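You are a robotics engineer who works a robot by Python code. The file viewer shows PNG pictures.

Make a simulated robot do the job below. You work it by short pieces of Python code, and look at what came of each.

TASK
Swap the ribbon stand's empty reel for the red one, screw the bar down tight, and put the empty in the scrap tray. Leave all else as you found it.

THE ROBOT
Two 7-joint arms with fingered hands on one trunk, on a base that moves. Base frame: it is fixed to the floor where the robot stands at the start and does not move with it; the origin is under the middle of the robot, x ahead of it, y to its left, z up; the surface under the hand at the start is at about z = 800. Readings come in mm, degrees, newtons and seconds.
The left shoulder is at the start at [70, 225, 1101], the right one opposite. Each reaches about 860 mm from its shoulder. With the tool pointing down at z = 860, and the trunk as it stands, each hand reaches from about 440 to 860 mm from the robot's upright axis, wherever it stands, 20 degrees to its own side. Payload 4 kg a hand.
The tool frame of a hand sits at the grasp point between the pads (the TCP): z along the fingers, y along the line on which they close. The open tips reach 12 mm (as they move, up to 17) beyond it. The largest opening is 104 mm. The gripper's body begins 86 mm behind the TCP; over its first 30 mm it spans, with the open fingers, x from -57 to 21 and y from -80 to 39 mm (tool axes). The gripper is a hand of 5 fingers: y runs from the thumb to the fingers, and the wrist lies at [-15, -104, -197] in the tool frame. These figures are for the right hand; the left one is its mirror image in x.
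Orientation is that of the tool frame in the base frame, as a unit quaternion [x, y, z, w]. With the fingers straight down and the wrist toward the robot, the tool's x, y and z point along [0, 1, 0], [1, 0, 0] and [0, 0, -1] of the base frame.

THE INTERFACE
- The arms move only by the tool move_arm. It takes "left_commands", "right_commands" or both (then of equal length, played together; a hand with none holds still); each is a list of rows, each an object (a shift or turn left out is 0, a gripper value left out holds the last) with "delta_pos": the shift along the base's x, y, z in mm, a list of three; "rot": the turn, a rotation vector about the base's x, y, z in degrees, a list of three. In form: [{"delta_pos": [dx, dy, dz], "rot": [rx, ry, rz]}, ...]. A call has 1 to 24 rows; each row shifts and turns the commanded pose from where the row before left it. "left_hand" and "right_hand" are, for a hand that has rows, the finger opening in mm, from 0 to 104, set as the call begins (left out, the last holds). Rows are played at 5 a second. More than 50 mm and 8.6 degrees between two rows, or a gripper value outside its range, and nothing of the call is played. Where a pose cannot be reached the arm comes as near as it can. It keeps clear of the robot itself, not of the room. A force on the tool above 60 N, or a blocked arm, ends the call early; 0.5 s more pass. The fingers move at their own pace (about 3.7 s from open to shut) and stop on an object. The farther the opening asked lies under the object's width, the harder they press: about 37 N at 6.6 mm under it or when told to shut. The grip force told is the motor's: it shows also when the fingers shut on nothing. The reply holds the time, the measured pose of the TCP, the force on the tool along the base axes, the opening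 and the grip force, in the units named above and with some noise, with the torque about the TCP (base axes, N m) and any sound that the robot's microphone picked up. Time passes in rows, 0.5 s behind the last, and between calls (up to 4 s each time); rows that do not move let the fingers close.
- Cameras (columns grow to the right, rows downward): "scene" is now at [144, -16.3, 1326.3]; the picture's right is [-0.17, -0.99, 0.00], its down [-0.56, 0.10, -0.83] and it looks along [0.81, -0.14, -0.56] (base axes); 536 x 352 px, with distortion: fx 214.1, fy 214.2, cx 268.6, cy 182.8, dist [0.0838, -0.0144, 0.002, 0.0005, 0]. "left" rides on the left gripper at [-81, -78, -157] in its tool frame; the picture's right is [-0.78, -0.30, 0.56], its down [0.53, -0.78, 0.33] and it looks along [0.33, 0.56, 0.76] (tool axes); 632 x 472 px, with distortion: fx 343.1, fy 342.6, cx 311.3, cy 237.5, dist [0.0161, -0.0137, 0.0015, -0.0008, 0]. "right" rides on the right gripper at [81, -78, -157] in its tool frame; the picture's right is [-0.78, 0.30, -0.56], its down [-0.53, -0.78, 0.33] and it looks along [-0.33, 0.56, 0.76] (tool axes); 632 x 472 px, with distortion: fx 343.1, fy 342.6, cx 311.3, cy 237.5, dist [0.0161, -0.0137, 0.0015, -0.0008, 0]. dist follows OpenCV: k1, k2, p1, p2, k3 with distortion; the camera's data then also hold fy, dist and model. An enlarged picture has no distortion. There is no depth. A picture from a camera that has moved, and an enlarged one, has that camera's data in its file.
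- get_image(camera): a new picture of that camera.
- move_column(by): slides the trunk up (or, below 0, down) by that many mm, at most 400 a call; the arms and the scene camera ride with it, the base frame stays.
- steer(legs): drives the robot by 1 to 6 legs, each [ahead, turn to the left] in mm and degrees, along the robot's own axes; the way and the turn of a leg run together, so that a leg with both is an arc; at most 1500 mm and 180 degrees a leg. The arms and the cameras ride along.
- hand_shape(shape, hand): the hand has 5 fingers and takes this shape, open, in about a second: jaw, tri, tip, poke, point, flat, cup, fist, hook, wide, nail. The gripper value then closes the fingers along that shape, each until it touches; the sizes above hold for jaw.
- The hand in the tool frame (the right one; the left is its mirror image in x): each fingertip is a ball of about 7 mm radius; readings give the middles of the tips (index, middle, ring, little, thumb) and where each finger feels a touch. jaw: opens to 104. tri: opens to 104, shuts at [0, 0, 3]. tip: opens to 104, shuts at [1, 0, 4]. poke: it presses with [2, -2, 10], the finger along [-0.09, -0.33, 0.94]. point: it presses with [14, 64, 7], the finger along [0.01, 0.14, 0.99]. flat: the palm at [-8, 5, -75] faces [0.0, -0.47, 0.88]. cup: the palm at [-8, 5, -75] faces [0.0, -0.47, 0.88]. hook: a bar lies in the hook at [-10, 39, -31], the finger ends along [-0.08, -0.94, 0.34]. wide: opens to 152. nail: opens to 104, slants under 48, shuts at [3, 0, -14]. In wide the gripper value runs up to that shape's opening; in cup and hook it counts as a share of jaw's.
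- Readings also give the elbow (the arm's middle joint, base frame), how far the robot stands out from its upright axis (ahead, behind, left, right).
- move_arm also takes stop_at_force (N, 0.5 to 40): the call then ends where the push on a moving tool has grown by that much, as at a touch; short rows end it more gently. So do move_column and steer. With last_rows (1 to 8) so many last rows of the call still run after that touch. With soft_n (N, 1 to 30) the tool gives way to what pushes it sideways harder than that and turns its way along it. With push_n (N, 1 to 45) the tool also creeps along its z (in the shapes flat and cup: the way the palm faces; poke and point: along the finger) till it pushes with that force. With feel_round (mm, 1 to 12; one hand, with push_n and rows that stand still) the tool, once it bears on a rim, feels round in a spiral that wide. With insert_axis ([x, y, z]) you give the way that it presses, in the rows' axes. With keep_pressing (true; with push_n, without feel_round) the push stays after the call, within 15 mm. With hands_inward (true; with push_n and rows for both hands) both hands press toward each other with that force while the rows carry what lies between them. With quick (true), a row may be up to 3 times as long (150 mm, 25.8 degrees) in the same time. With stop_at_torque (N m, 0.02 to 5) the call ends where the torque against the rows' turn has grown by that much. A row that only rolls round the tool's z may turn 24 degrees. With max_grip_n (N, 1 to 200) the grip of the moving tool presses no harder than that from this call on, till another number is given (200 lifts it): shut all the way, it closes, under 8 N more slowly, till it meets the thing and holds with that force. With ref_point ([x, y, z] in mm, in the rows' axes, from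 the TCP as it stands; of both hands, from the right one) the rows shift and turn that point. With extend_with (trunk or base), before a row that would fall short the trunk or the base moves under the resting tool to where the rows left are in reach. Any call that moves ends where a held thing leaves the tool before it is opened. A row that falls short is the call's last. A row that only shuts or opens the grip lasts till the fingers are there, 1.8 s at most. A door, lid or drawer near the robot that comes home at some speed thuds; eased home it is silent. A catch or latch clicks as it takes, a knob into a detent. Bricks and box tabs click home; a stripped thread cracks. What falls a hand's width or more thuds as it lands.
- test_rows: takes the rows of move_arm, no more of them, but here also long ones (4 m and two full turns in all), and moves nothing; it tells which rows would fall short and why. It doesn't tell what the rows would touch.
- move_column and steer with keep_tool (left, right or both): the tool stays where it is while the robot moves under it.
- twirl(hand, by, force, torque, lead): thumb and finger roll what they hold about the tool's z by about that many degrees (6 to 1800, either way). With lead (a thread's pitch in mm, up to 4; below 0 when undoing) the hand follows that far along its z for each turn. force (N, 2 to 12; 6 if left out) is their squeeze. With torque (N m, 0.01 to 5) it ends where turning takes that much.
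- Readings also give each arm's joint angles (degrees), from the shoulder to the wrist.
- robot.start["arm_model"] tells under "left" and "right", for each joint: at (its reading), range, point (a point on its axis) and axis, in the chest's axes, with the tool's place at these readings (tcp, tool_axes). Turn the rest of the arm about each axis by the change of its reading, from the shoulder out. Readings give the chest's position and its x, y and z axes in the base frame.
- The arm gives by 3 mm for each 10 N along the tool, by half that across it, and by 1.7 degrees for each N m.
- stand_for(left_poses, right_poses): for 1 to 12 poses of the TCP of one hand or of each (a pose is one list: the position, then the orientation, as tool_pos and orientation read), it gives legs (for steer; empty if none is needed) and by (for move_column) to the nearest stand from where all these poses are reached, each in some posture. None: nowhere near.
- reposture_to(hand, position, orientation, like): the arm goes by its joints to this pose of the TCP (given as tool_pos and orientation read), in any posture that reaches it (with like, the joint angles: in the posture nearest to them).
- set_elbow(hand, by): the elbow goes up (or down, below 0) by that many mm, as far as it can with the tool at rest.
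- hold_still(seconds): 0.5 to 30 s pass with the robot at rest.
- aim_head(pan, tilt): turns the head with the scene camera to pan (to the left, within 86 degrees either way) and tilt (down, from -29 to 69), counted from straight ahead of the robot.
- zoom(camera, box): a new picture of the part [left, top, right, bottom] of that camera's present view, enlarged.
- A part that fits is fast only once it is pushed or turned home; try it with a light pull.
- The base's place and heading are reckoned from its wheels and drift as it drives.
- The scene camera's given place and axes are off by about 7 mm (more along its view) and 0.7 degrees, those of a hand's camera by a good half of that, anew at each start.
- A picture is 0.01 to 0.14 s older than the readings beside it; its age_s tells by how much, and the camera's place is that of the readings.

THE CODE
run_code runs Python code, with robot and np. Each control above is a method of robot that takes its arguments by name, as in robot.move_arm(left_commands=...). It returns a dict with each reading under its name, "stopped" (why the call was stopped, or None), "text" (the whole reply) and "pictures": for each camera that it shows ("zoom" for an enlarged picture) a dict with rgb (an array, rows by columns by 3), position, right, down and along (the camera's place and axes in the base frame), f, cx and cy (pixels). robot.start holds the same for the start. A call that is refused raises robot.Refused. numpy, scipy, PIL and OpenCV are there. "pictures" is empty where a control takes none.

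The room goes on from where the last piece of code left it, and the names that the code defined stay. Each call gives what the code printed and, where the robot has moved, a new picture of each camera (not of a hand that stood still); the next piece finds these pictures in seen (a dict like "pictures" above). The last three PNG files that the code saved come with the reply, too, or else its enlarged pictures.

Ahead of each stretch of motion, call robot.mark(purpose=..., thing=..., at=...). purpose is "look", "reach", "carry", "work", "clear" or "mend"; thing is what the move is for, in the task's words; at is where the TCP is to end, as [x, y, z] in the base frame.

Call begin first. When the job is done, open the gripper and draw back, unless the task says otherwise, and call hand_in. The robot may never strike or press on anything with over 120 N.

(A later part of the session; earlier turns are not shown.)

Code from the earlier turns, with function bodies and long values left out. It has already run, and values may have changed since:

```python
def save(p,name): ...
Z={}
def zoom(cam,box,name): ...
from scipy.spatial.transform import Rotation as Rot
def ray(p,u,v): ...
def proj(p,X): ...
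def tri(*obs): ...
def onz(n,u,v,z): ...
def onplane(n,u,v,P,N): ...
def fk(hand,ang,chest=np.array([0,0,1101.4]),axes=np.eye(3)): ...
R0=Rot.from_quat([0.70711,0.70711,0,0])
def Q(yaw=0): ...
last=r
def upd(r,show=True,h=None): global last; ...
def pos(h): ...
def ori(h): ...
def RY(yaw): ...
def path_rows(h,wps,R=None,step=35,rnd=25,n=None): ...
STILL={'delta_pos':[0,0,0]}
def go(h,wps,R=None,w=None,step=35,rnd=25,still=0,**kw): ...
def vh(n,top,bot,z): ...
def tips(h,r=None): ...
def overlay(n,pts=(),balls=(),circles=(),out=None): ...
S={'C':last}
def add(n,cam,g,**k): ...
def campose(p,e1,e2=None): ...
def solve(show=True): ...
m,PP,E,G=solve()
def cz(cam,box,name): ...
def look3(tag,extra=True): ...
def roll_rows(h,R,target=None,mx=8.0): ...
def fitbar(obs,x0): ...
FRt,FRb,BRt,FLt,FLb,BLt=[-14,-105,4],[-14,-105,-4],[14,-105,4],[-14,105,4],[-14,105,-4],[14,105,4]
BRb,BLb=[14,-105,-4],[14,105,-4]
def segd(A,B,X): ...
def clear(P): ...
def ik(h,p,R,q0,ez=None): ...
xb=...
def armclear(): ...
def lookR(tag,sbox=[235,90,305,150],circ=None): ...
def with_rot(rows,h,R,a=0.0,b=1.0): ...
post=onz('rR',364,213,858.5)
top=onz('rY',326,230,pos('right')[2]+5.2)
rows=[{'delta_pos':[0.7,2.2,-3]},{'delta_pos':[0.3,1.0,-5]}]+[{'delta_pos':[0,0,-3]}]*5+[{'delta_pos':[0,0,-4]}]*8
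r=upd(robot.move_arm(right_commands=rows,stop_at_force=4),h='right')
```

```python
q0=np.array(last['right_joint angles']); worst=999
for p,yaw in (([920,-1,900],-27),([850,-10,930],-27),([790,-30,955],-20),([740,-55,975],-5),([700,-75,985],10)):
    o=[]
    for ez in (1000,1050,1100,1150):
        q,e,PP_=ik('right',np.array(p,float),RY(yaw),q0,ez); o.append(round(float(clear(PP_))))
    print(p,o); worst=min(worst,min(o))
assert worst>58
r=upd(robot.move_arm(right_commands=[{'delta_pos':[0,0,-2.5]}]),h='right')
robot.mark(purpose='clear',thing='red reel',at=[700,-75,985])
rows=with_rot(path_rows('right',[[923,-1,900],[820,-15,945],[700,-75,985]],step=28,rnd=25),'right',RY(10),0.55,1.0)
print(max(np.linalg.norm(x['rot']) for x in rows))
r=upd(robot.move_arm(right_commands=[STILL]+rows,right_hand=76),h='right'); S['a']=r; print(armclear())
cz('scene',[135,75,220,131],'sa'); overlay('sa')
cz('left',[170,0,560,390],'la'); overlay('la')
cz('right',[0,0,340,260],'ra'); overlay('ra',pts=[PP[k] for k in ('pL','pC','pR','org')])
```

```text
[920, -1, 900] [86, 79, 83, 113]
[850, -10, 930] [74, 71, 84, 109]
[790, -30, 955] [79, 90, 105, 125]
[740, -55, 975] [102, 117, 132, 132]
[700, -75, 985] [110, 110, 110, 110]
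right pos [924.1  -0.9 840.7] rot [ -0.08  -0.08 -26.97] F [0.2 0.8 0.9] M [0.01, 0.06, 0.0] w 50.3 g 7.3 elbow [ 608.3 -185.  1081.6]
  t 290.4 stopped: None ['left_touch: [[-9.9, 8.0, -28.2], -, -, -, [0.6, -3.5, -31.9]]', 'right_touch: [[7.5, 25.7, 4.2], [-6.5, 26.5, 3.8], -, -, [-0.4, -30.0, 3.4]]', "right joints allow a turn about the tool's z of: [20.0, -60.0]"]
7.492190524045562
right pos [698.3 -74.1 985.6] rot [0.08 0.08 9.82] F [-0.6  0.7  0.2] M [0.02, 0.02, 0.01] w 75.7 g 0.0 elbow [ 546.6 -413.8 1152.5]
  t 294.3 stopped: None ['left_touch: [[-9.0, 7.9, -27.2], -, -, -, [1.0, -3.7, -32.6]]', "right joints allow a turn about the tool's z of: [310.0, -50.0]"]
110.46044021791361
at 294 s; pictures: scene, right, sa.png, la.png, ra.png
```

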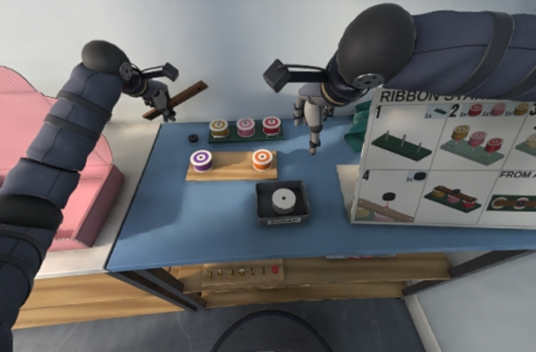

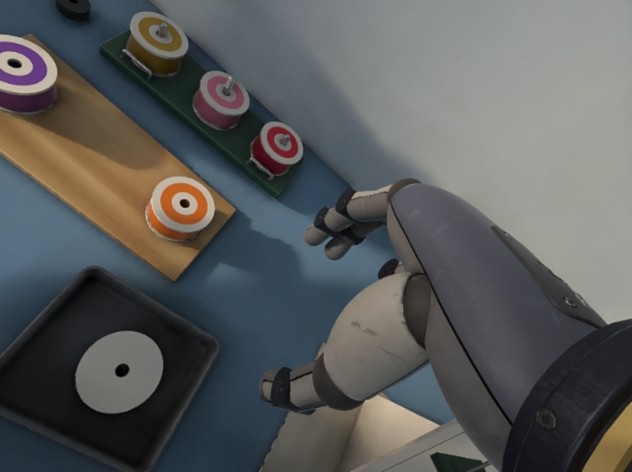

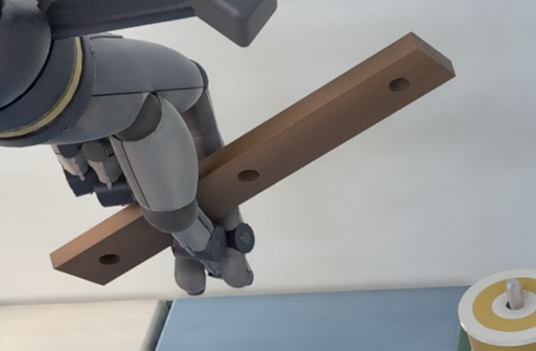

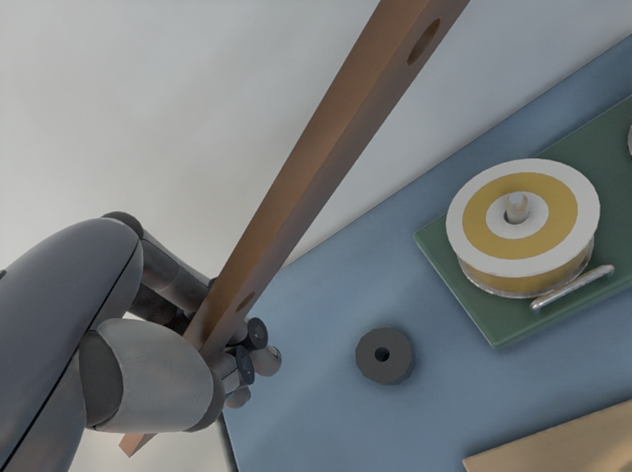

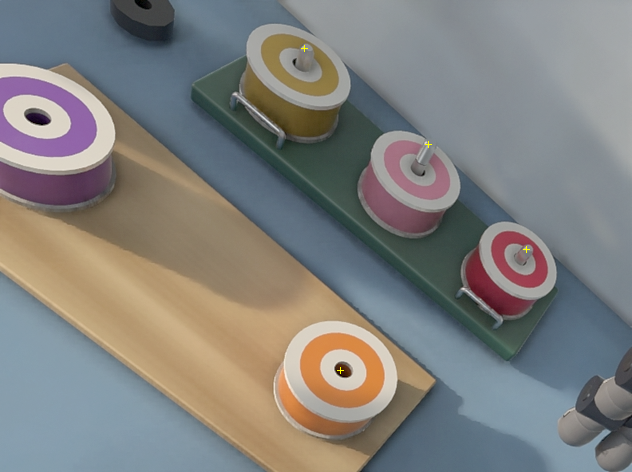

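```python
xb=fitbar([('sa',FRt,411,31),('sa',FRb,417,45),('sa',BRb,456,76),('sa',FLt,50,254),('sa',FLb,53,268),('sa',BLb,103,285),('sa',[0,0,-4],248,176),('sa',[0,-85,-4],400,84),('sa',[0,85,-4],109,259),
 ('la',FLt,118,445),('la',FLb,130,457),('la',[0,0,-4],245,302),('la',[0,-85,-4],424,42)],xb)
Rb=Rot.from_euler('yxz',xb[3:],degrees=True)
b_t=ori('left').inv().apply(xb[:3]-pos('left')); Rb_t=ori('left').inv()*Rb; print('in tool',b_t)
ql=np.array(last['left_joint angles'])
for roll in (55,45,35,25):
  for pitch in (0,-8):
    Rd=Rot.from_euler('yxz',[roll,pitch,1.5],degrees=True); Rh=Rd*Rb_t.inv()
    c=np.array([773.5,115,838+14*np.sin(np.radians(roll))+4*np.cos(np.radians(roll))+105*np.sin(np.radians(-pitch))])
    p=c-Rh.apply(b_t); q,e,PP_=ik('left',p,Rh,ql)
    print(roll,pitch,'tcp',p.round(),'rv',(Rh*R0.inv()).as_rotvec(degrees=True).round(),'err %.1f'%e,'elbow',PP_[3].round(),'wrist',PP_[5].round(),'cam',(p+Rh.apply([-81,-78,-157])).round(),q.round())
    print('   ',robot.test_rows(left_commands=[{'delta_pos':list(map(float,p-pos('left'))),'rot':list(map(float,(Rh*ori('left').inv()).as_rotvec(degrees=True)))}])['text'])
```

```text
bar centre [887.16 270.28 939.49] roll,pitch,yaw [ 59.38 -26.22   6.73] rms 0.7747520819228706
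in tool [-30.8    0.67 -50.48]
55 0 tcp [775. 165. 820.] rv [26. -3. -0.] err 0.0 elbow [513. 351. 905.] wrist [660.  94. 998.] cam [690.  25. 921.] [  48.   25.  -56.  106.    7. -104.   39.]
    every row is in reach
left fingertips at the last pose, as now bent (base frame): [[776.0, 157.0, 813.0], [769.0, 173.0, 825.0], [769.0, 158.0, 889.0], [768.0, 167.0, 898.0], [782.0, 164.0, 820.0]]
55 -8 tcp [775. 160. 828.] rv [18. -3.  0.] err 0.0 elbow [505. 359. 902.] wrist [ 660.  114. 1014.] cam [689.  35. 947.] [  46.   27.  -51.  109.   11. -101.   41.]
    every row is in reach
left fingertips at the last pose, as now bent (base frame): [[776.0, 152.0, 822.0], [769.0, 169.0, 832.0], [769.0, 163.0, 897.0], [767.0, 173.0, 905.0], [782.0, 159.0, 828.0]]
45 0 tcp [781. 165. 820.] rv [ 26. -13.   2.] err 0.0 elbow [496. 357. 890.] wrist [636.  93. 975.] cam [679.  24. 904.] [  44.   26.  -58.  110.   -5. -100.   43.]
    every row is in reach
left fingertips at the last pose, as now bent (base frame): [[783.0, 158.0, 813.0], [773.0, 173.0, 823.0], [762.0, 158.0, 887.0], [759.0, 167.0, 895.0], [787.0, 164.0, 821.0]]
45 -8 tcp [781. 160. 828.] rv [ 18. -13.   3.] err 0.0 elbow [488. 363. 886.] wrist [636. 111. 991.] cam [679.  33. 930.] [ 42.  27. -52. 112.  -0. -97.  45.]
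    every row is in reach
left fingertips at the last pose, as now bent (base frame): [[783.0, 152.0, 822.0], [773.0, 169.0, 830.0], [762.0, 163.0, 895.0], [759.0, 173.0, 902.0], [787.0, 160.0, 829.0]]
35 0 tcp [786. 165. 820.] rv [ 26. -23.   4.] err 0.0 elbow [479. 361. 876.] wrist [617.  93. 948.] cam [671.  24. 885.] [ 40.  27. -59. 111. -16. -95.  48.]
    every row is in reach
left fingertips at the last pose, as now bent (base frame): [[789.0, 158.0, 814.0], [778.0, 173.0, 822.0], [756.0, 158.0, 882.0], [752.0, 167.0, 890.0], [792.0, 164.0, 822.0]]
35 -8 tcp [786. 161. 828.] rv [ 18. -23.   6.] err 0.0 elbow [471. 365. 872.] wrist [617. 106. 964.] cam [671.  30. 912.] [ 38.  28. -54. 114. -13. -92.  50.]
    every row is in reach
left fingertips at the last pose, as now bent (base frame): [[789.0, 152.0, 823.0], [778.0, 169.0, 829.0], [756.0, 162.0, 891.0], [752.0, 172.0, 897.0], [792.0, 160.0, 830.0]]
25 0 tcp [791. 165. 822.] rv [ 26. -33.   7.] err 0.0 elbow [463. 365. 866.] wrist [602.  92. 917.] cam [666.  24. 865.] [ 36.  28. -61. 111. -29. -90.  54.]
    every row is in reach
left fingertips at the last pose, as now bent (base frame): [[795.0, 158.0, 815.0], [782.0, 173.0, 822.0], [751.0, 158.0, 877.0], [745.0, 167.0, 884.0], [796.0, 164.0, 824.0]]
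25 -8 tcp [791. 161. 829.] rv [ 18. -32.   9.] err 0.0 elbow [456. 366. 861.] wrist [602. 102. 934.] cam [666.  27. 891.] [ 34.  28. -56. 113. -25. -88.  57.]
    every row is in reach
left fingertips at the last pose, as now bent (base frame): [[795.0, 153.0, 824.0], [783.0, 169.0, 828.0], [750.0, 161.0, 885.0], [745.0, 171.0, 891.0], [796.0, 161.0, 832.0]]
at 294 s; pictures: scene
```

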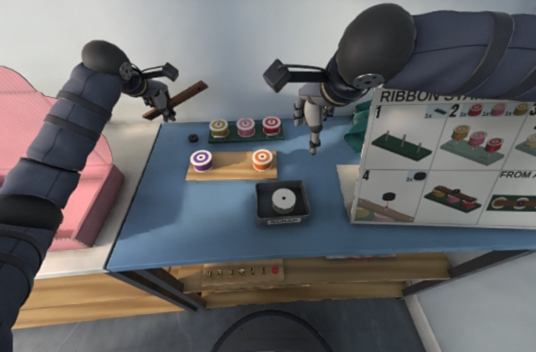

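```python
Rd=Rot.from_euler('yxz',[50,-1,1.5],degrees=True); Rh=Rd*Rb_t.inv()
c=np.array([779,99,859.]); pset=c-Rh.apply(b_t); print(pset)
robot.mark(purpose='mend',thing='bar',at=[float(v) for v in pset])
r=go('left',[[pset[0]+10,pset[1]+12,885],pset+[0,0,35]],R=Rh,step=20,rnd=20,still=1); S['b']=r
def barpts(r=None):
    R=ori('left')*Rb_t; c=pos('left')+ori('left').apply(b_t); return [c+R.apply(p) for p in (FRt,FRb,BRb,BRt,FLt,FLb,BLb,BLt)]
def lookB(tag,sbox=[170,110,300,195]):
    cz('scene',sbox,'s'+tag); cz('right',[0,0,340,260],'r'+tag)
    T=tips('left'); print(T[[0,1,4]])
    for n in ('s','r'): overlay(n+tag,pts=barpts(),balls=T[[0,1,4]])
lookB('b')
```

```text
[783.64 148.28 826.65]
left pos [786.  148.5 861.1] rot [25.19 -8.34  0.98] F [ 0.7 -0.1  0. ] M [0.03, 0.02, 0.0] w 0.2 g 15.3 elbow [532.1 342.9 918.8]
  t 296.9 stopped: None ['left_touch: [[-9.8, 7.9, -27.8], -, -, -, [-0.3, -5.1, -32.3]]', "left joints allow a turn about the tool's z of: [220.0, -20.0]"]
[[784.84 141.61 855.86]
 [777.16 157.33 866.51]
 [792.21 147.39 862.75]]
at 297 s; pictures: scene, left, sb.png, rb.png
```

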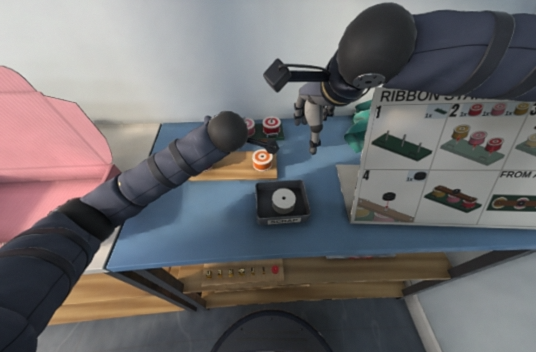

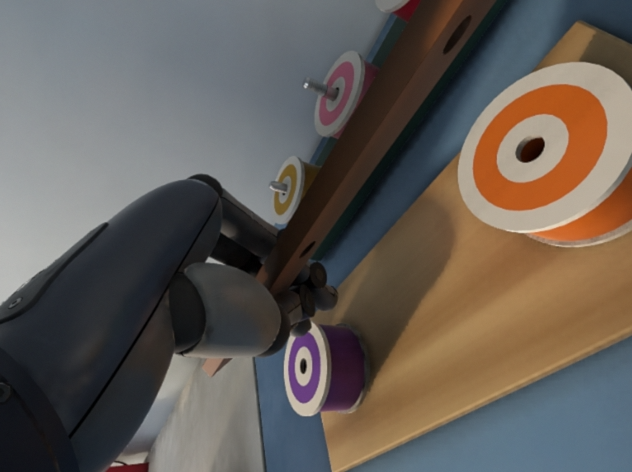

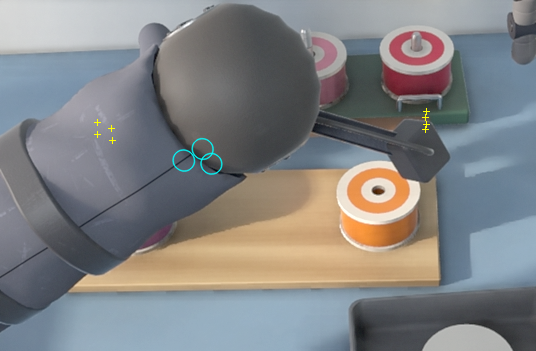

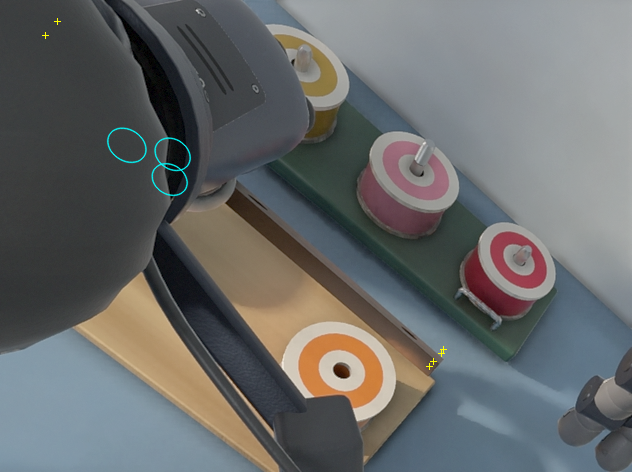

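```python
rows=[{'delta_pos':[-1,0,-5]}]*2+[{'delta_pos':[0,0,-5]}]*4+[{'delta_pos':[0,0,-3]}]*3
r=upd(robot.move_arm(left_commands=rows,stop_at_force=2.5),h='left'); S['c']=r
lookB('c')
```

```text
left pos [783.3 148.2 822.2] rot [24.93 -8.26  0.9 ] F [-0.4 -0.5  2. ] M [0.01, 0.0, -0.01] w 0.2 g 16.4 elbow [514.8 347.5 906.7]
  t 299.2 stopped: None ['left_touch: [[-10.2, 7.9, -28.2], -, -, -, [-0.3, -5.2, -31.8]]', "left joints allow a turn about the tool's z of: [220.0, -70.0]"]
[[782.12 141.28 816.99]
 [774.48 157.06 827.59]
 [789.51 147.09 823.85]]
at 299 s; pictures: scene, left, sc.png, rc.png
```

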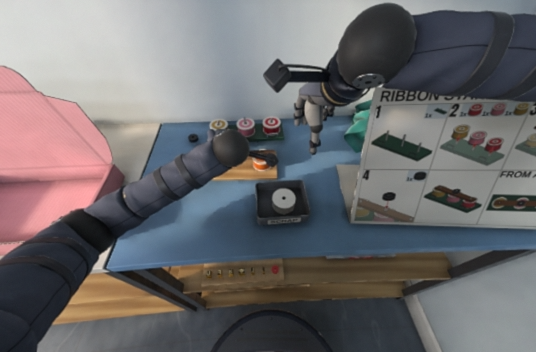

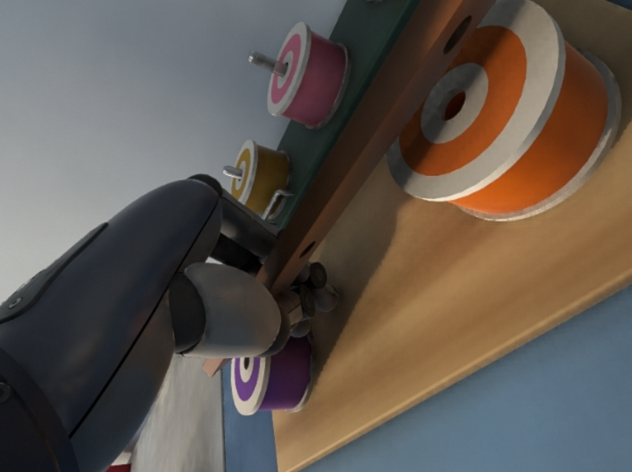

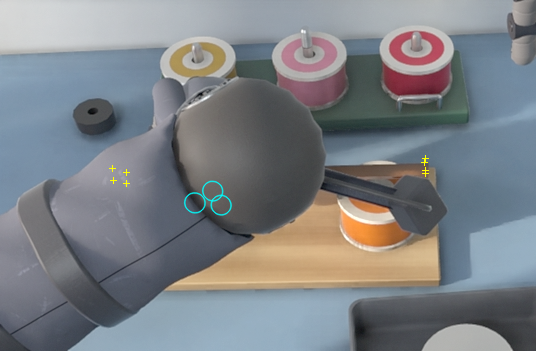

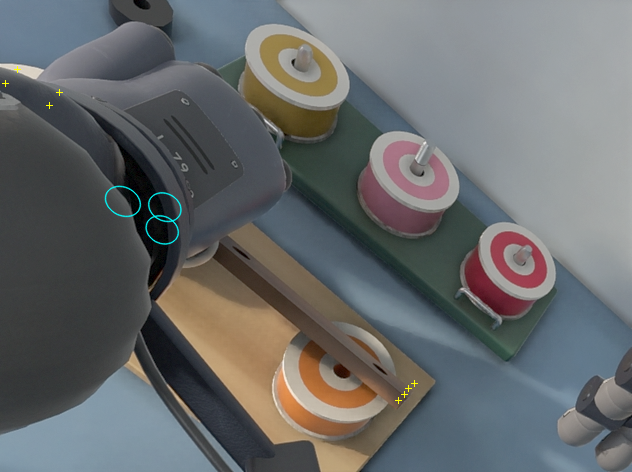

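```python
r=upd(robot.move_arm(left_commands=[{'delta_pos':[0,0,0.5]}]*4+[STILL]*6,left_hand=50),h='left'); S['d']=r; print(r['left_fingertips'])
lookB('d')
```

```text
left pos [782.5 148.4 825.2] rot [25.51 -8.01  0.82] F [0.2 1.1 2.8] M [0.03, 0.08, -0.03] w 50.9 g 0.0 elbow [518.1 343.  907.2]
  t 302.6 stopped: None ['left_mean force: [0.38, 0.51, 2.63]', 'left_touch: [-, -, -, -, [-3.9, -38.7, 11.3]]', 'right_mean force: [0.04, -0.15, -0.2]', "left joints allow a turn about the tool's z of: [220.0, -70.0]"]
[[-8.7, 31.1, 4.0], [7.8, 31.3, 4.5], [24.5, -6.4, -55.8], [36.8, -7.2, -60.8], [-0.4, -34.8, 3.3]]
[[814.21 141.75 822.19]
 [813.74 156.85 828.84]
 [748.49 150.04 817.28]]
at 303 s; pictures: scene, left, sd.png, rd.png
```

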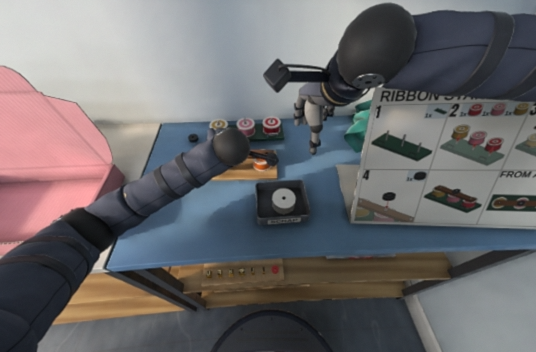

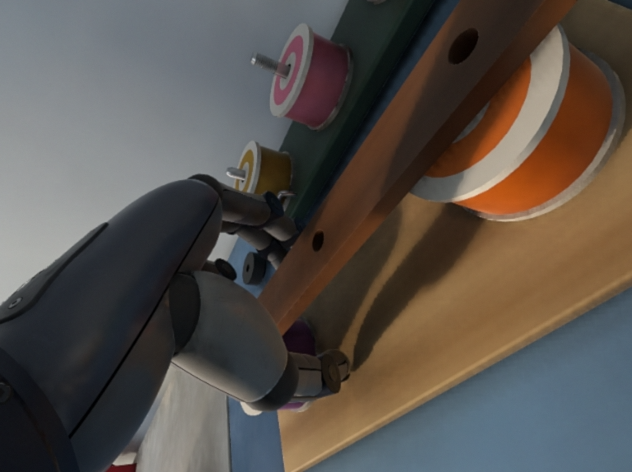

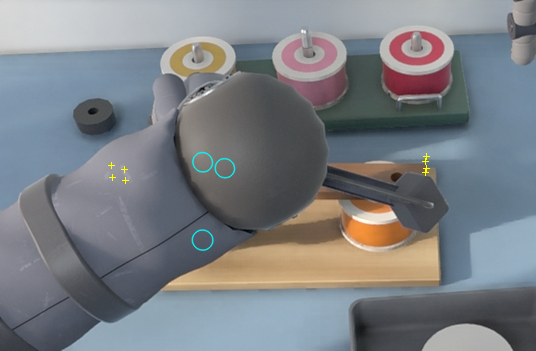

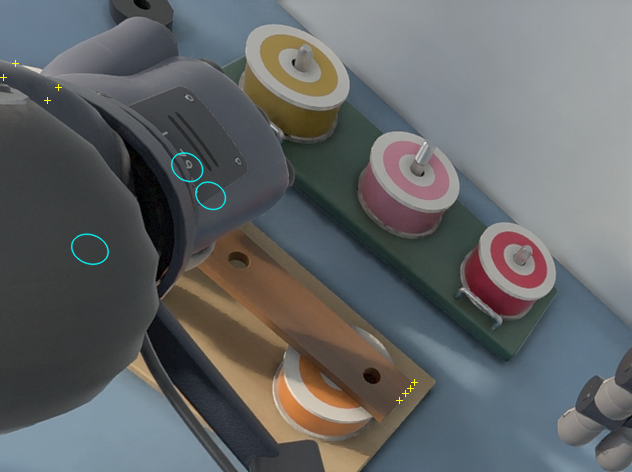

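```python
print('board top by touch',pos('left')+ori('left').apply([-3.9,-38.7,11.3]))
cz('left',[380,0,632,240],'ld'); cz('left',[240,170,440,400],'ld2')
Z['ld0']=campose(seen['left'],E['left'])
print('C hole',tri(('rd',239,260),('ld0',318,241)),'R hole',tri(('rd',372,376),('ld0',463,46)))
overlay('ld',circles=[([776,27,838],29.5),([776,27,808],29.5)]); overlay('ld2',balls=tips('left')[[0,1,4]])
cz('right',[115,125,250,250],'rd2'); overlay('rd2',circles=[([776,27,838],29.5),([776,27,808],29.5)])
```

```text
board top by touch [745.84 150.39 808.1 ]
C hole (array([779.13,  97.5 , 848.16]), [1.0, 1.0]) R hole (array([780.59,  13.73, 845.94]), [1.2, 1.2])
at 303 s; pictures: ld.png, ld2.png, rd2.png
```

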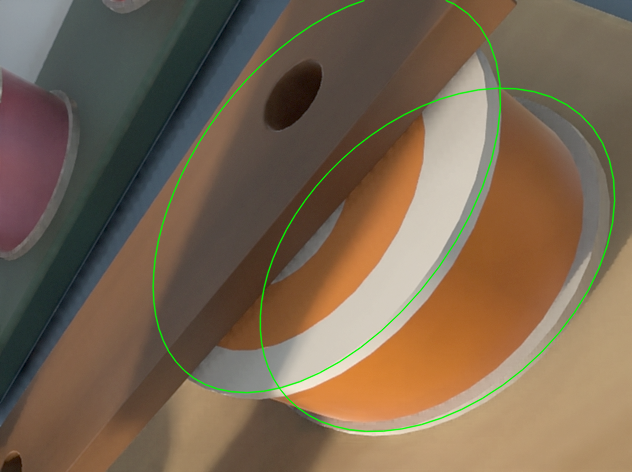

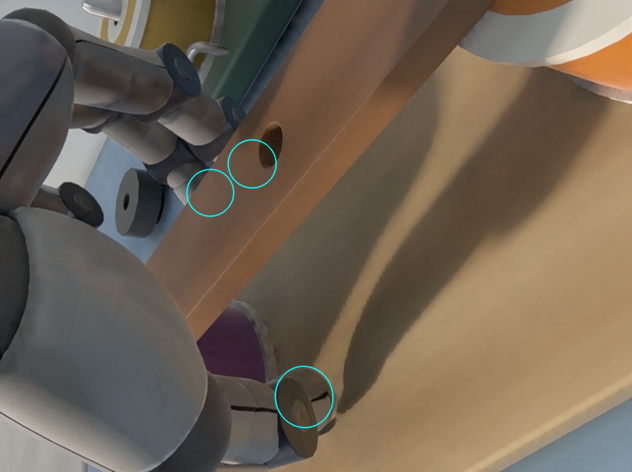

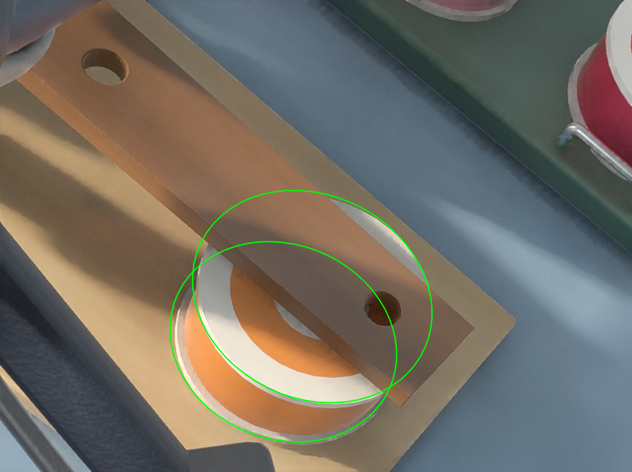

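```python
print(onz('rd2',105,67,846),onz('rd2',383,308,846))
robot.mark(purpose='mend',thing='bar',at=[779.5,98,847])
r=go('left',[[782,146,834],[779.5,98,847]],R=RY(1),step=12,rnd=8,still=1); S['e']=r; print(r['left_fingertips'])
def lookL(tag,pts=(),sbox=[180,120,290,195],rbox=[0,0,280,230],lbox=[240,90,632,400]):
    cz('left',lbox,'l'+tag); cz('right',rbox,'r'+tag); cz('scene',sbox,'s'+tag)
    T=tips('left'); print(T[[0,1,4]])
    for n in 'lrs': overlay(n+tag,pts=pts,balls=T[[0,1,4]])
lookL('e',pts=[[779.1,98,846],[780.6,13,846]])
```

```text
[781.13  97.5  846.  ] [780.66  12.7  846.  ]
left pos [780.   97.2 844.5] rot [-0.49  0.    1.3 ] F [-0.2  0.3  0.3] M [-0.01, -0.04, -0.01] w 49.7 g 0.1 elbow [513.8 332.  896. ]
  t 304.3 stopped: None ["left joints allow a turn about the tool's z of: [210.0, -30.0]"]
[[-8.7, 31.1, 4.0], [7.8, 31.3, 4.5], [24.5, -6.4, -55.8], [36.8, -7.2, -60.8], [0.1, -32.9, 3.1]]
[[811.29  89.17 840.57]
 [811.12 105.67 839.93]
 [747.11  96.53 841.4 ]]
at 304 s; pictures: scene, left, le.png, re.png, se.png
```

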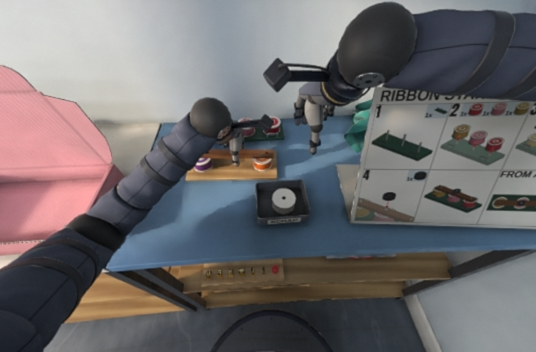

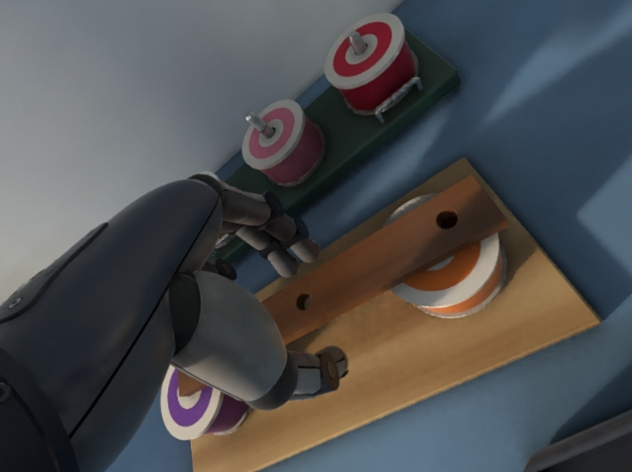

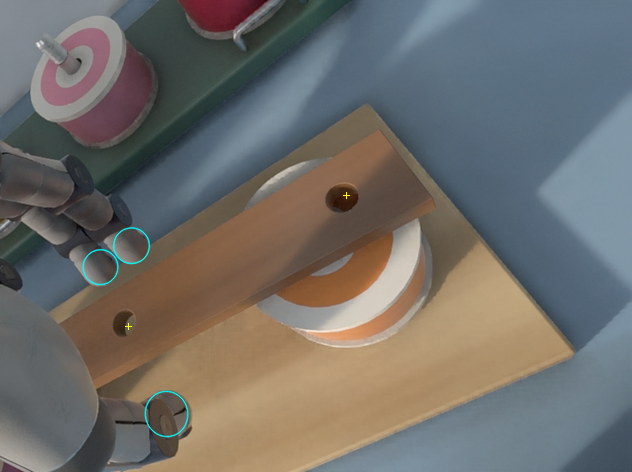

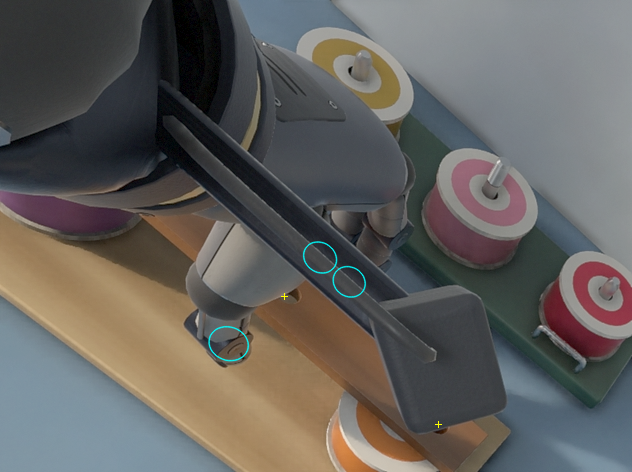

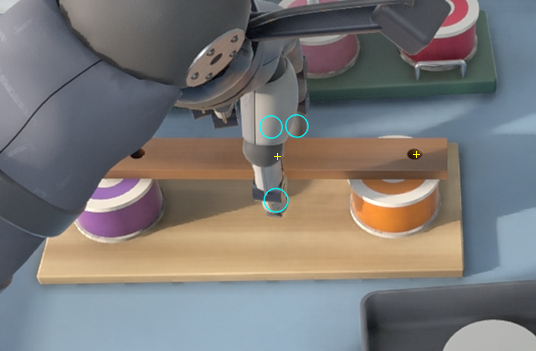

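```python
r=upd(robot.move_arm(left_commands=[{'delta_pos':[0.7,0.8,2.5],'rot':[0,0,-1.3]}]+[STILL]*9,left_hand=18,max_grip_n=5),h='left'); S['f']=r; print(r['left_fingertips'])
lookL('f',pts=[[779.1,98,846],[780.6,13,846]])
```

```text
left pos [781.3  97.1 848.3] rot [-0.49 -0.65 -0.08] F [ 0.4 -0.2 -0.5] M [0.01, 0.01, 0.01] w 23.2 g 4.7 elbow [514.7 333.4 894.6]
  t 306.3 stopped: None ['left_mean force: [-0.03, 0.12, 0.45]', 'left_touch: [[-8.7, 11.9, 3.8], [9.7, 11.6, 4.5], -, -, [0.7, -15.4, 3.3]]', 'right_mean force: [-0.12, -0.14, 0.02]', "left joints allow a turn about the tool's z of: [210.0, -30.0]"]
[[-8.8, 16.7, 3.7], [8.9, 18.5, 4.2], [24.9, -6.2, -64.2], [37.3, -6.1, -69.2], [-0.1, -21.9, 2.6]]
[[798.03  88.25 844.86]
 [799.86 105.94 844.23]
 [759.43  97.01 845.45]]
at 306 s; pictures: scene, left, lf.png, rf.png, sf.png
```

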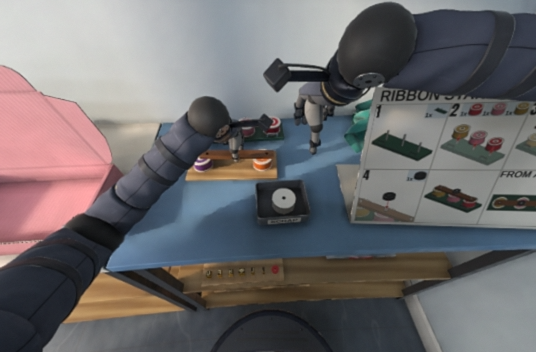

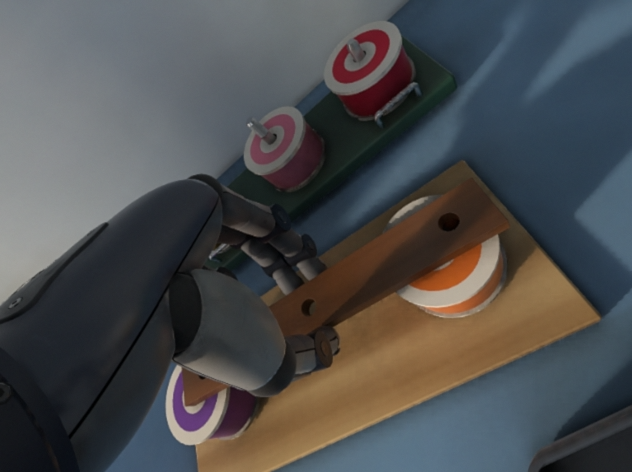

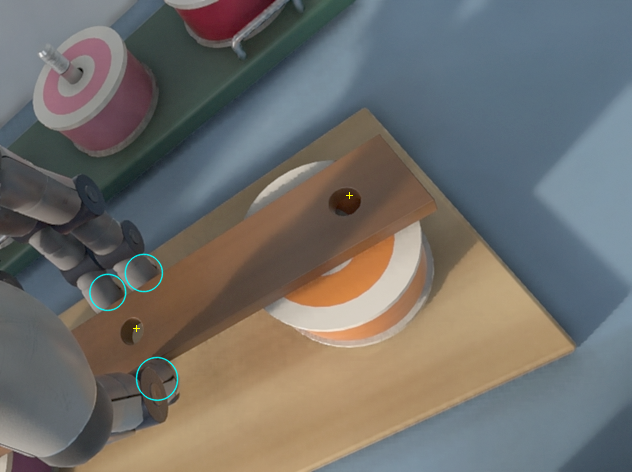

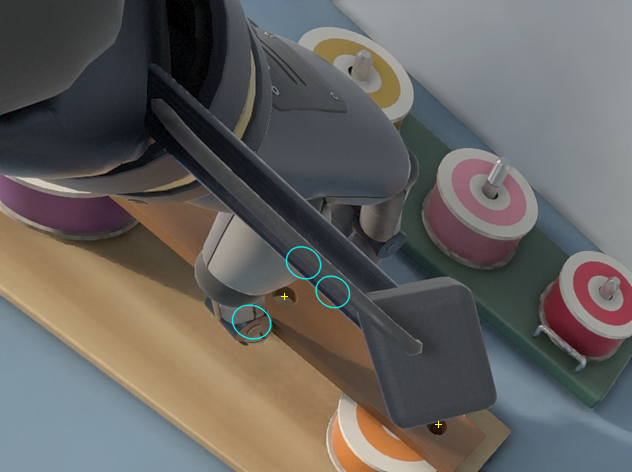

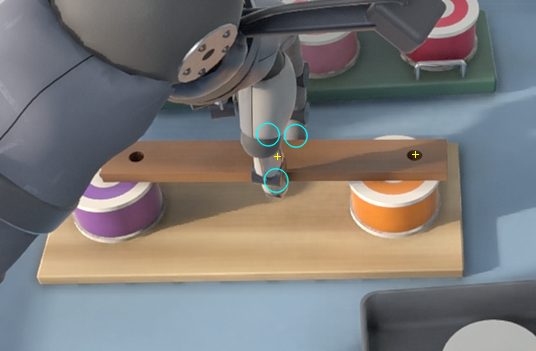

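```python
robot.mark(purpose='carry',thing='bar',at=[918,85,857])
r=upd(robot.move_arm(left_commands=[{'delta_pos':[0,0,3]},{'delta_pos':[0,0,6]},{'delta_pos':[0,0,6]}]),h='left'); S['g']=r; print(r['left_fingertips'])
lookL('g')
```

```text
left pos [780.4  97.9 862.8] rot [-0.49 -0.65 -0.08] F [-0.9 -0.1 -0.7] M [-0.01, 0.01, 0.03] w 22.8 g 5.7 elbow [521.9 330.4 902.4]
  t 307.2 stopped: None ['left_touch: [[-9.4, 12.1, 3.2], [8.7, 12.4, 4.3], -, -, [-0.4, -15.3, 2.8]]', "left joints allow a turn about the tool's z of: [210.0, -30.0]"]
[[-8.8, 16.7, 3.7], [8.9, 18.5, 4.2], [25.4, -4.7, -63.9], [37.3, -6.1, -69.2], [-0.1, -21.9, 2.6]]
[[797.13  89.05 859.36]
 [798.96 106.74 858.73]
 [758.53  97.81 859.95]]
at 307 s; pictures: scene, left, lg.png, rg.png, sg.png
```

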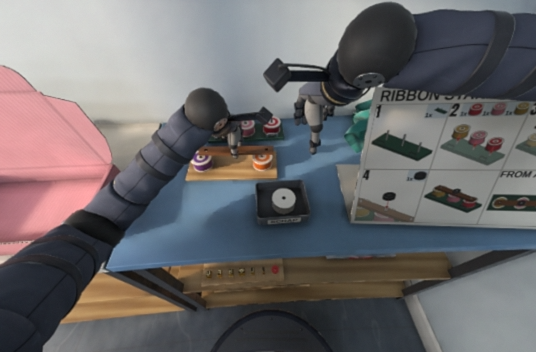

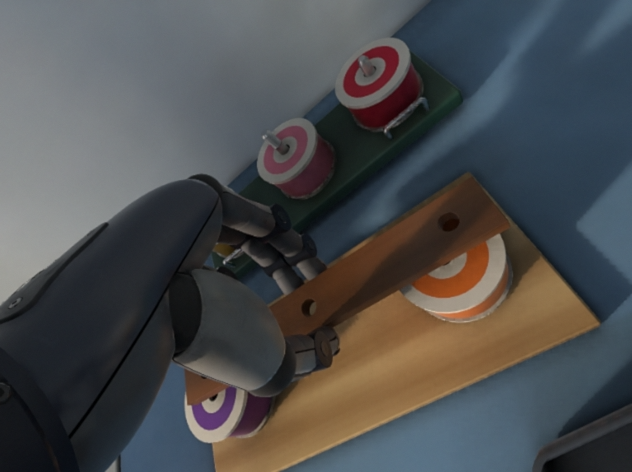

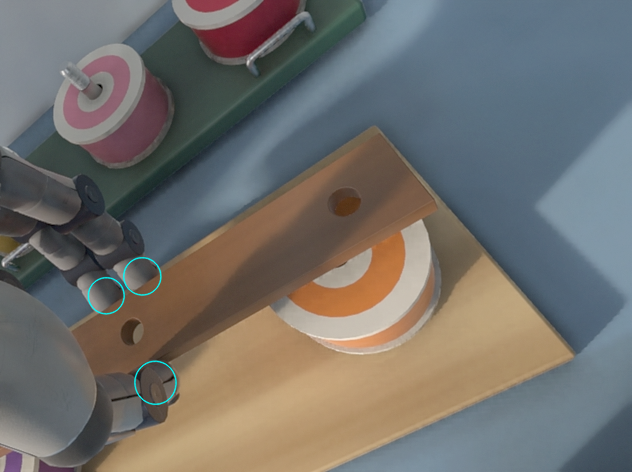

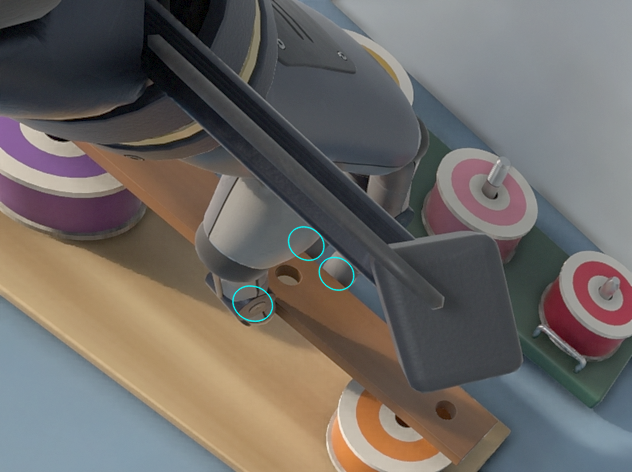

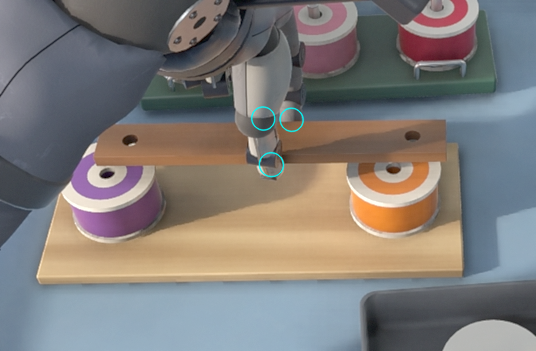

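```python
rf=S['f']; Rf=Rot.from_quat(rf['left_orientation']); pf=np.array(rf['left_tool_pos'])
hC=onz('lf',132,331,846); hR=onz('lf',345,202,846); print(hC,hR,onz('sf',136,157,846),onz('sf',414,155,846))
yawb=np.degrees(np.arctan2(hR[0]-hC[0],hC[1]-hR[1])); print('bar yaw',yawb)
pCl=onz('lM',325,198,868.4); pRl=onz('lO',377,152,858.5); print(pCl,pRl,np.degrees(np.arctan2(pRl[0]-pCl[0],pCl[1]-pRl[1])))
dR=Rot.from_euler('z',4.1-yawb,degrees=True); Rt=dR*Rf
pt=np.array([916.5,84.6,846])-dR.apply(hC-pf); print(pt)
r=go('left',[[800,96,890],[pt[0],pt[1],889]],R=Rt,step=20,rnd=20,still=1); S['h']=r
lookL('h',pts=[PP[k] for k in ('pL','pC','pR')],sbox=[200,90,290,150],rbox=[110,0,340,200],lbox=[260,150,540,360])
```

```text
[779.03 100.03 846.  ] [779.27  15.04 846.  ] [778.49 184.53 846.  ] [779.53  13.87 846.  ]
bar yaw 0.15910645541182034
[917.25  84.51 868.4 ] [924.08  -1.37 858.5 ] 4.546570649115626
[918.97  81.84 848.3 ]
left pos [920.6  83.9 889. ] rot [-0.41 -0.08  3.97] F [-0.6 -0.7 -0.4] M [-0.05, 0.03, 0.01] w 22.8 g 5.2 elbow [582.  261.3 970.1]
  t 309.5 stopped: None ['left_touch: [[-9.3, 12.7, 2.8], [8.0, 12.2, 3.6], -, -, [0.3, -15.8, 2.7]]', "left joints allow a turn about the tool's z of: [80.0, -60.0]"]
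[[937.88  76.25 885.38]
 [938.45  94.03 884.76]
 [898.76  82.26 886.38]]
at 309 s; pictures: scene, left, lh.png, rh.png, sh.png
```

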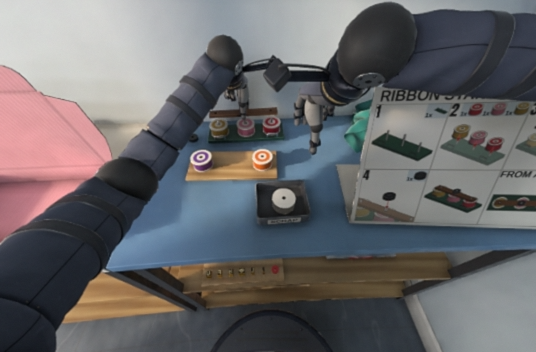

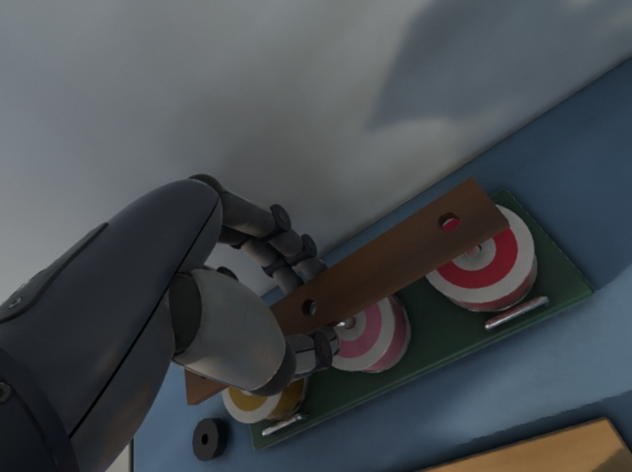

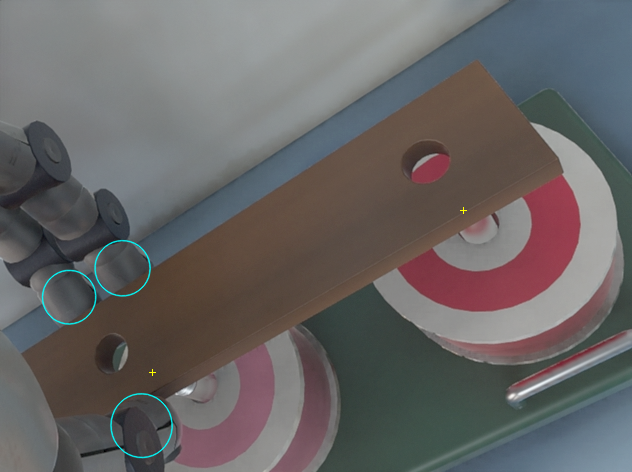

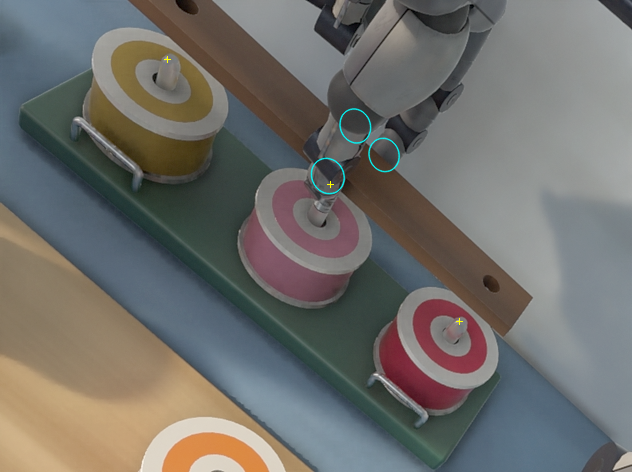

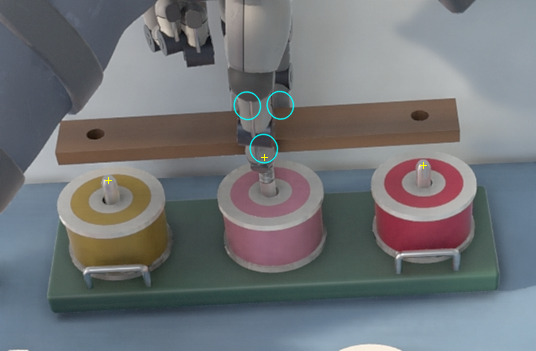

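```python
zt=pos('left')[2]-2.3
print('left cam: C',onz('lh',112,354,zt),'R',onz('lh',426,161,zt),'post R',onz('lh',479,227,843.5),'post C',onz('lh',202,387,843.5))
print('scene: L',onz('sh',95,134,zt),'R',onz('sh',420,116,zt),'posts',onz('sh',109,180,858.5),onz('sh',424,162,858.5))
print('right: R',onz('rh',491,284,zt),'L',onz('rh',186,3,zt),'posts',onz('rh',169,59,858.5),onz('rh',462,321,858.5))
print('tri R hole',tri(('lh',426,161),('sh',420,116),('rh',491,284)),'tri R post base',tri(('lh',479,227),('sh',424,183),('rh',453,335)))
```

```text
left cam: C [917.44  84.72 886.7 ] R [924.05   0.79 886.7 ] post R [922.4   -1.27 843.5 ] post C [915.26  83.37 843.5 ]
scene: L [910.91 171.14 886.7 ] R [925.43   1.18 886.7 ] posts [909.78 169.12 858.5 ] [924.36  -1.05 858.5 ]
right: R [925.79   0.14 886.7 ] L [912.78 170.31 886.7 ] posts [910.85 169.85 858.5 ] [923.76  -1.25 858.5 ]
tri R hole (array([923.28,   0.68, 888.43]), [0.1, 0.6, 0.6]) tri R post base (array([920.8 ,  -1.65, 848.49]), [0.4, 1.1, 1.5])
at 309 s; pictures: none, as the robot has not moved
```

```python
rows=[{'delta_pos':[-1.3,-1.5,-3]},{'delta_pos':[0,0,-3]}]+[{'delta_pos':[0,0,-2]}]*12
r=upd(robot.move_arm(left_commands=rows,stop_at_force=1.8),h='left'); S['i']=r
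lookL('i',pts=[PP[k] for k in ('pL','pC','pR')],sbox=[200,90,290,150],rbox=[110,0,340,200],lbox=[260,150,540,360])
```

```text
left pos [919.   82.  860.2] rot [-0.24 -0.08  3.97] F [-0.6  0.1  0.8] M [0.02, 0.01, -0.02] w 22.8 g 5.0 elbow [573.4 257.6 955.5]
  t 313.0 stopped: stopped in row 14 (left hand): the force on the tool changed by as much as was asked; the commanded pose now lies on the row's line, as far along as the tool got ['left_touch: [[-9.6, 12.4, 3.6], [9.6, 12.4, 5.6], -, -, [-0.3, -17.0, 4.7]]', "left joints allow a turn about the tool's z of: [80.0, -60.0]", "stopped in row 14 (left hand): the force on the tool changed by as much as was asked; the commanded pose now lies on the row's line, as far along as the tool got"]
[[936.28  74.36 856.56]
 [935.54  92.15 855.88]
 [897.16  80.37 857.57]]
at 313 s; pictures: scene, left, li.png, ri.png, si.png
```

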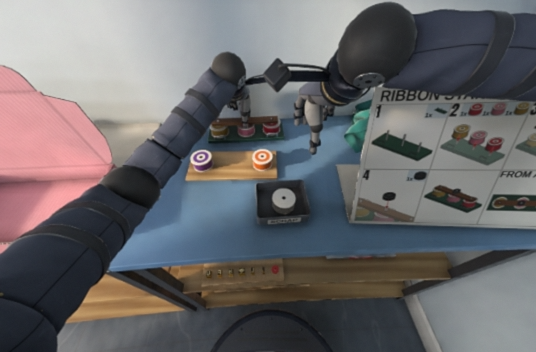

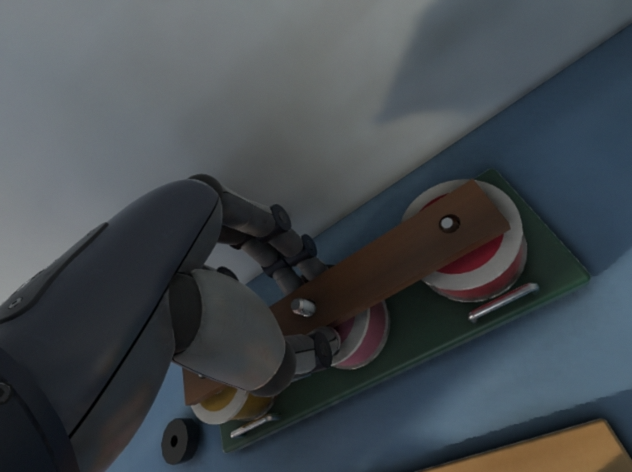

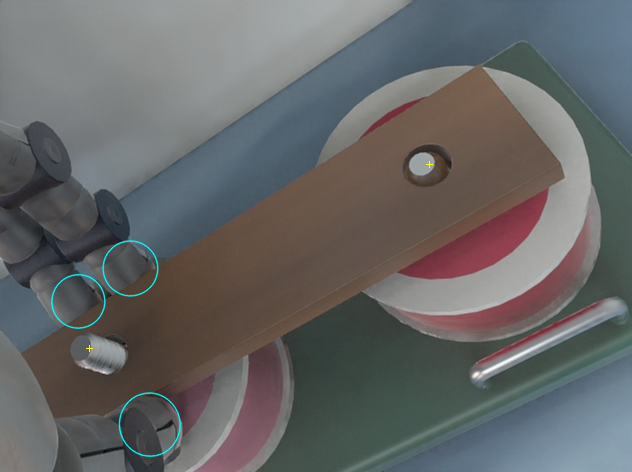

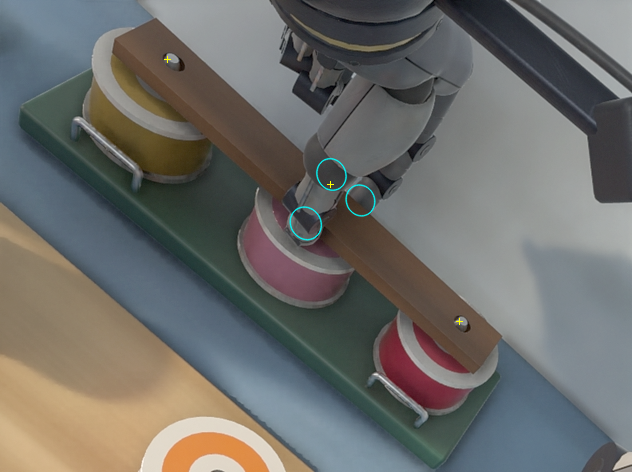

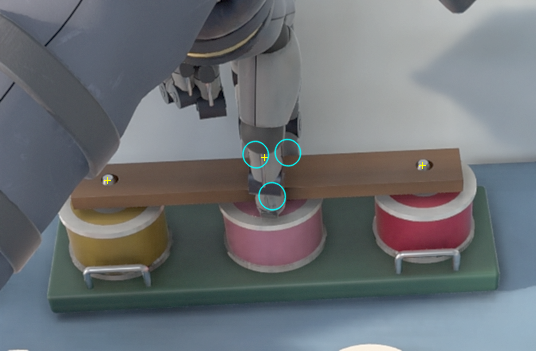

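```python
r=upd(robot.move_arm(left_commands=[{'delta_pos':[-0.3,0,-2.5]}]),h='left')
robot.mark(purpose='clear',thing='bar',at=[893,250,885])
r=upd(robot.move_arm(left_commands=[STILL]+with_rot(path_rows('left',[[918,83,897],[893,252,885]],step=26,rnd=18),'left',RY(20),0.25,1),left_hand=48),h='left'); S['j']=r
robot.mark(purpose='reach',thing='nut of the bar',at=[890,259,813])
r=upd(robot.hand_shape(shape='tip',hand='left'),h='left')
cz('left',[290,240,420,360],'lj'); cz('scene',[180,105,290,160],'sj'); cz('right',[110,0,340,200],'rj')
for n in 'lsr': overlay(n+'j',pts=[PP[k] for k in ('pL','pC','pR','bFL','bFR','bBL','bBR')])
```

```text
left pos [919.   82.  860.1] rot [-0.16 -0.16  3.97] F [-1.7  1.1  1.5] M [-0.01, 0.03, -0.04] w 22.8 g 4.9 elbow [573.3 261.1 955.1]
  t 313.3 stopped: None ['left_touch: [[-9.2, 12.0, 4.2], [10.7, 12.7, 5.6], -, -, [-0.4, -17.7, 4.2]]', "left joints allow a turn about the tool's z of: [80.0, -60.0]"]
left pos [893.3 251.8 882.4] rot [-0.16  0.   19.95] F [ 0.1  0.1 -0.1] M [-0.01, 0.02, 0.0] w 48.6 g 0.0 elbow [540.8 357.4 948.3]
  t 316.6 stopped: None ["left joints allow a turn about the tool's z of: [100.0, -80.0]"]
left pos [893.5 252.  882.8] rot [ 0.08  0.08 19.95] F [ 0.6 -0.1  0.1] M [0.0, -0.02, 0.03] w 104.3 g 0.0 elbow [541.8 358.6 945.4]
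  t 317.5 stopped: None []
at 318 s; pictures: scene, left, lj.png, sj.png, rj.png
```

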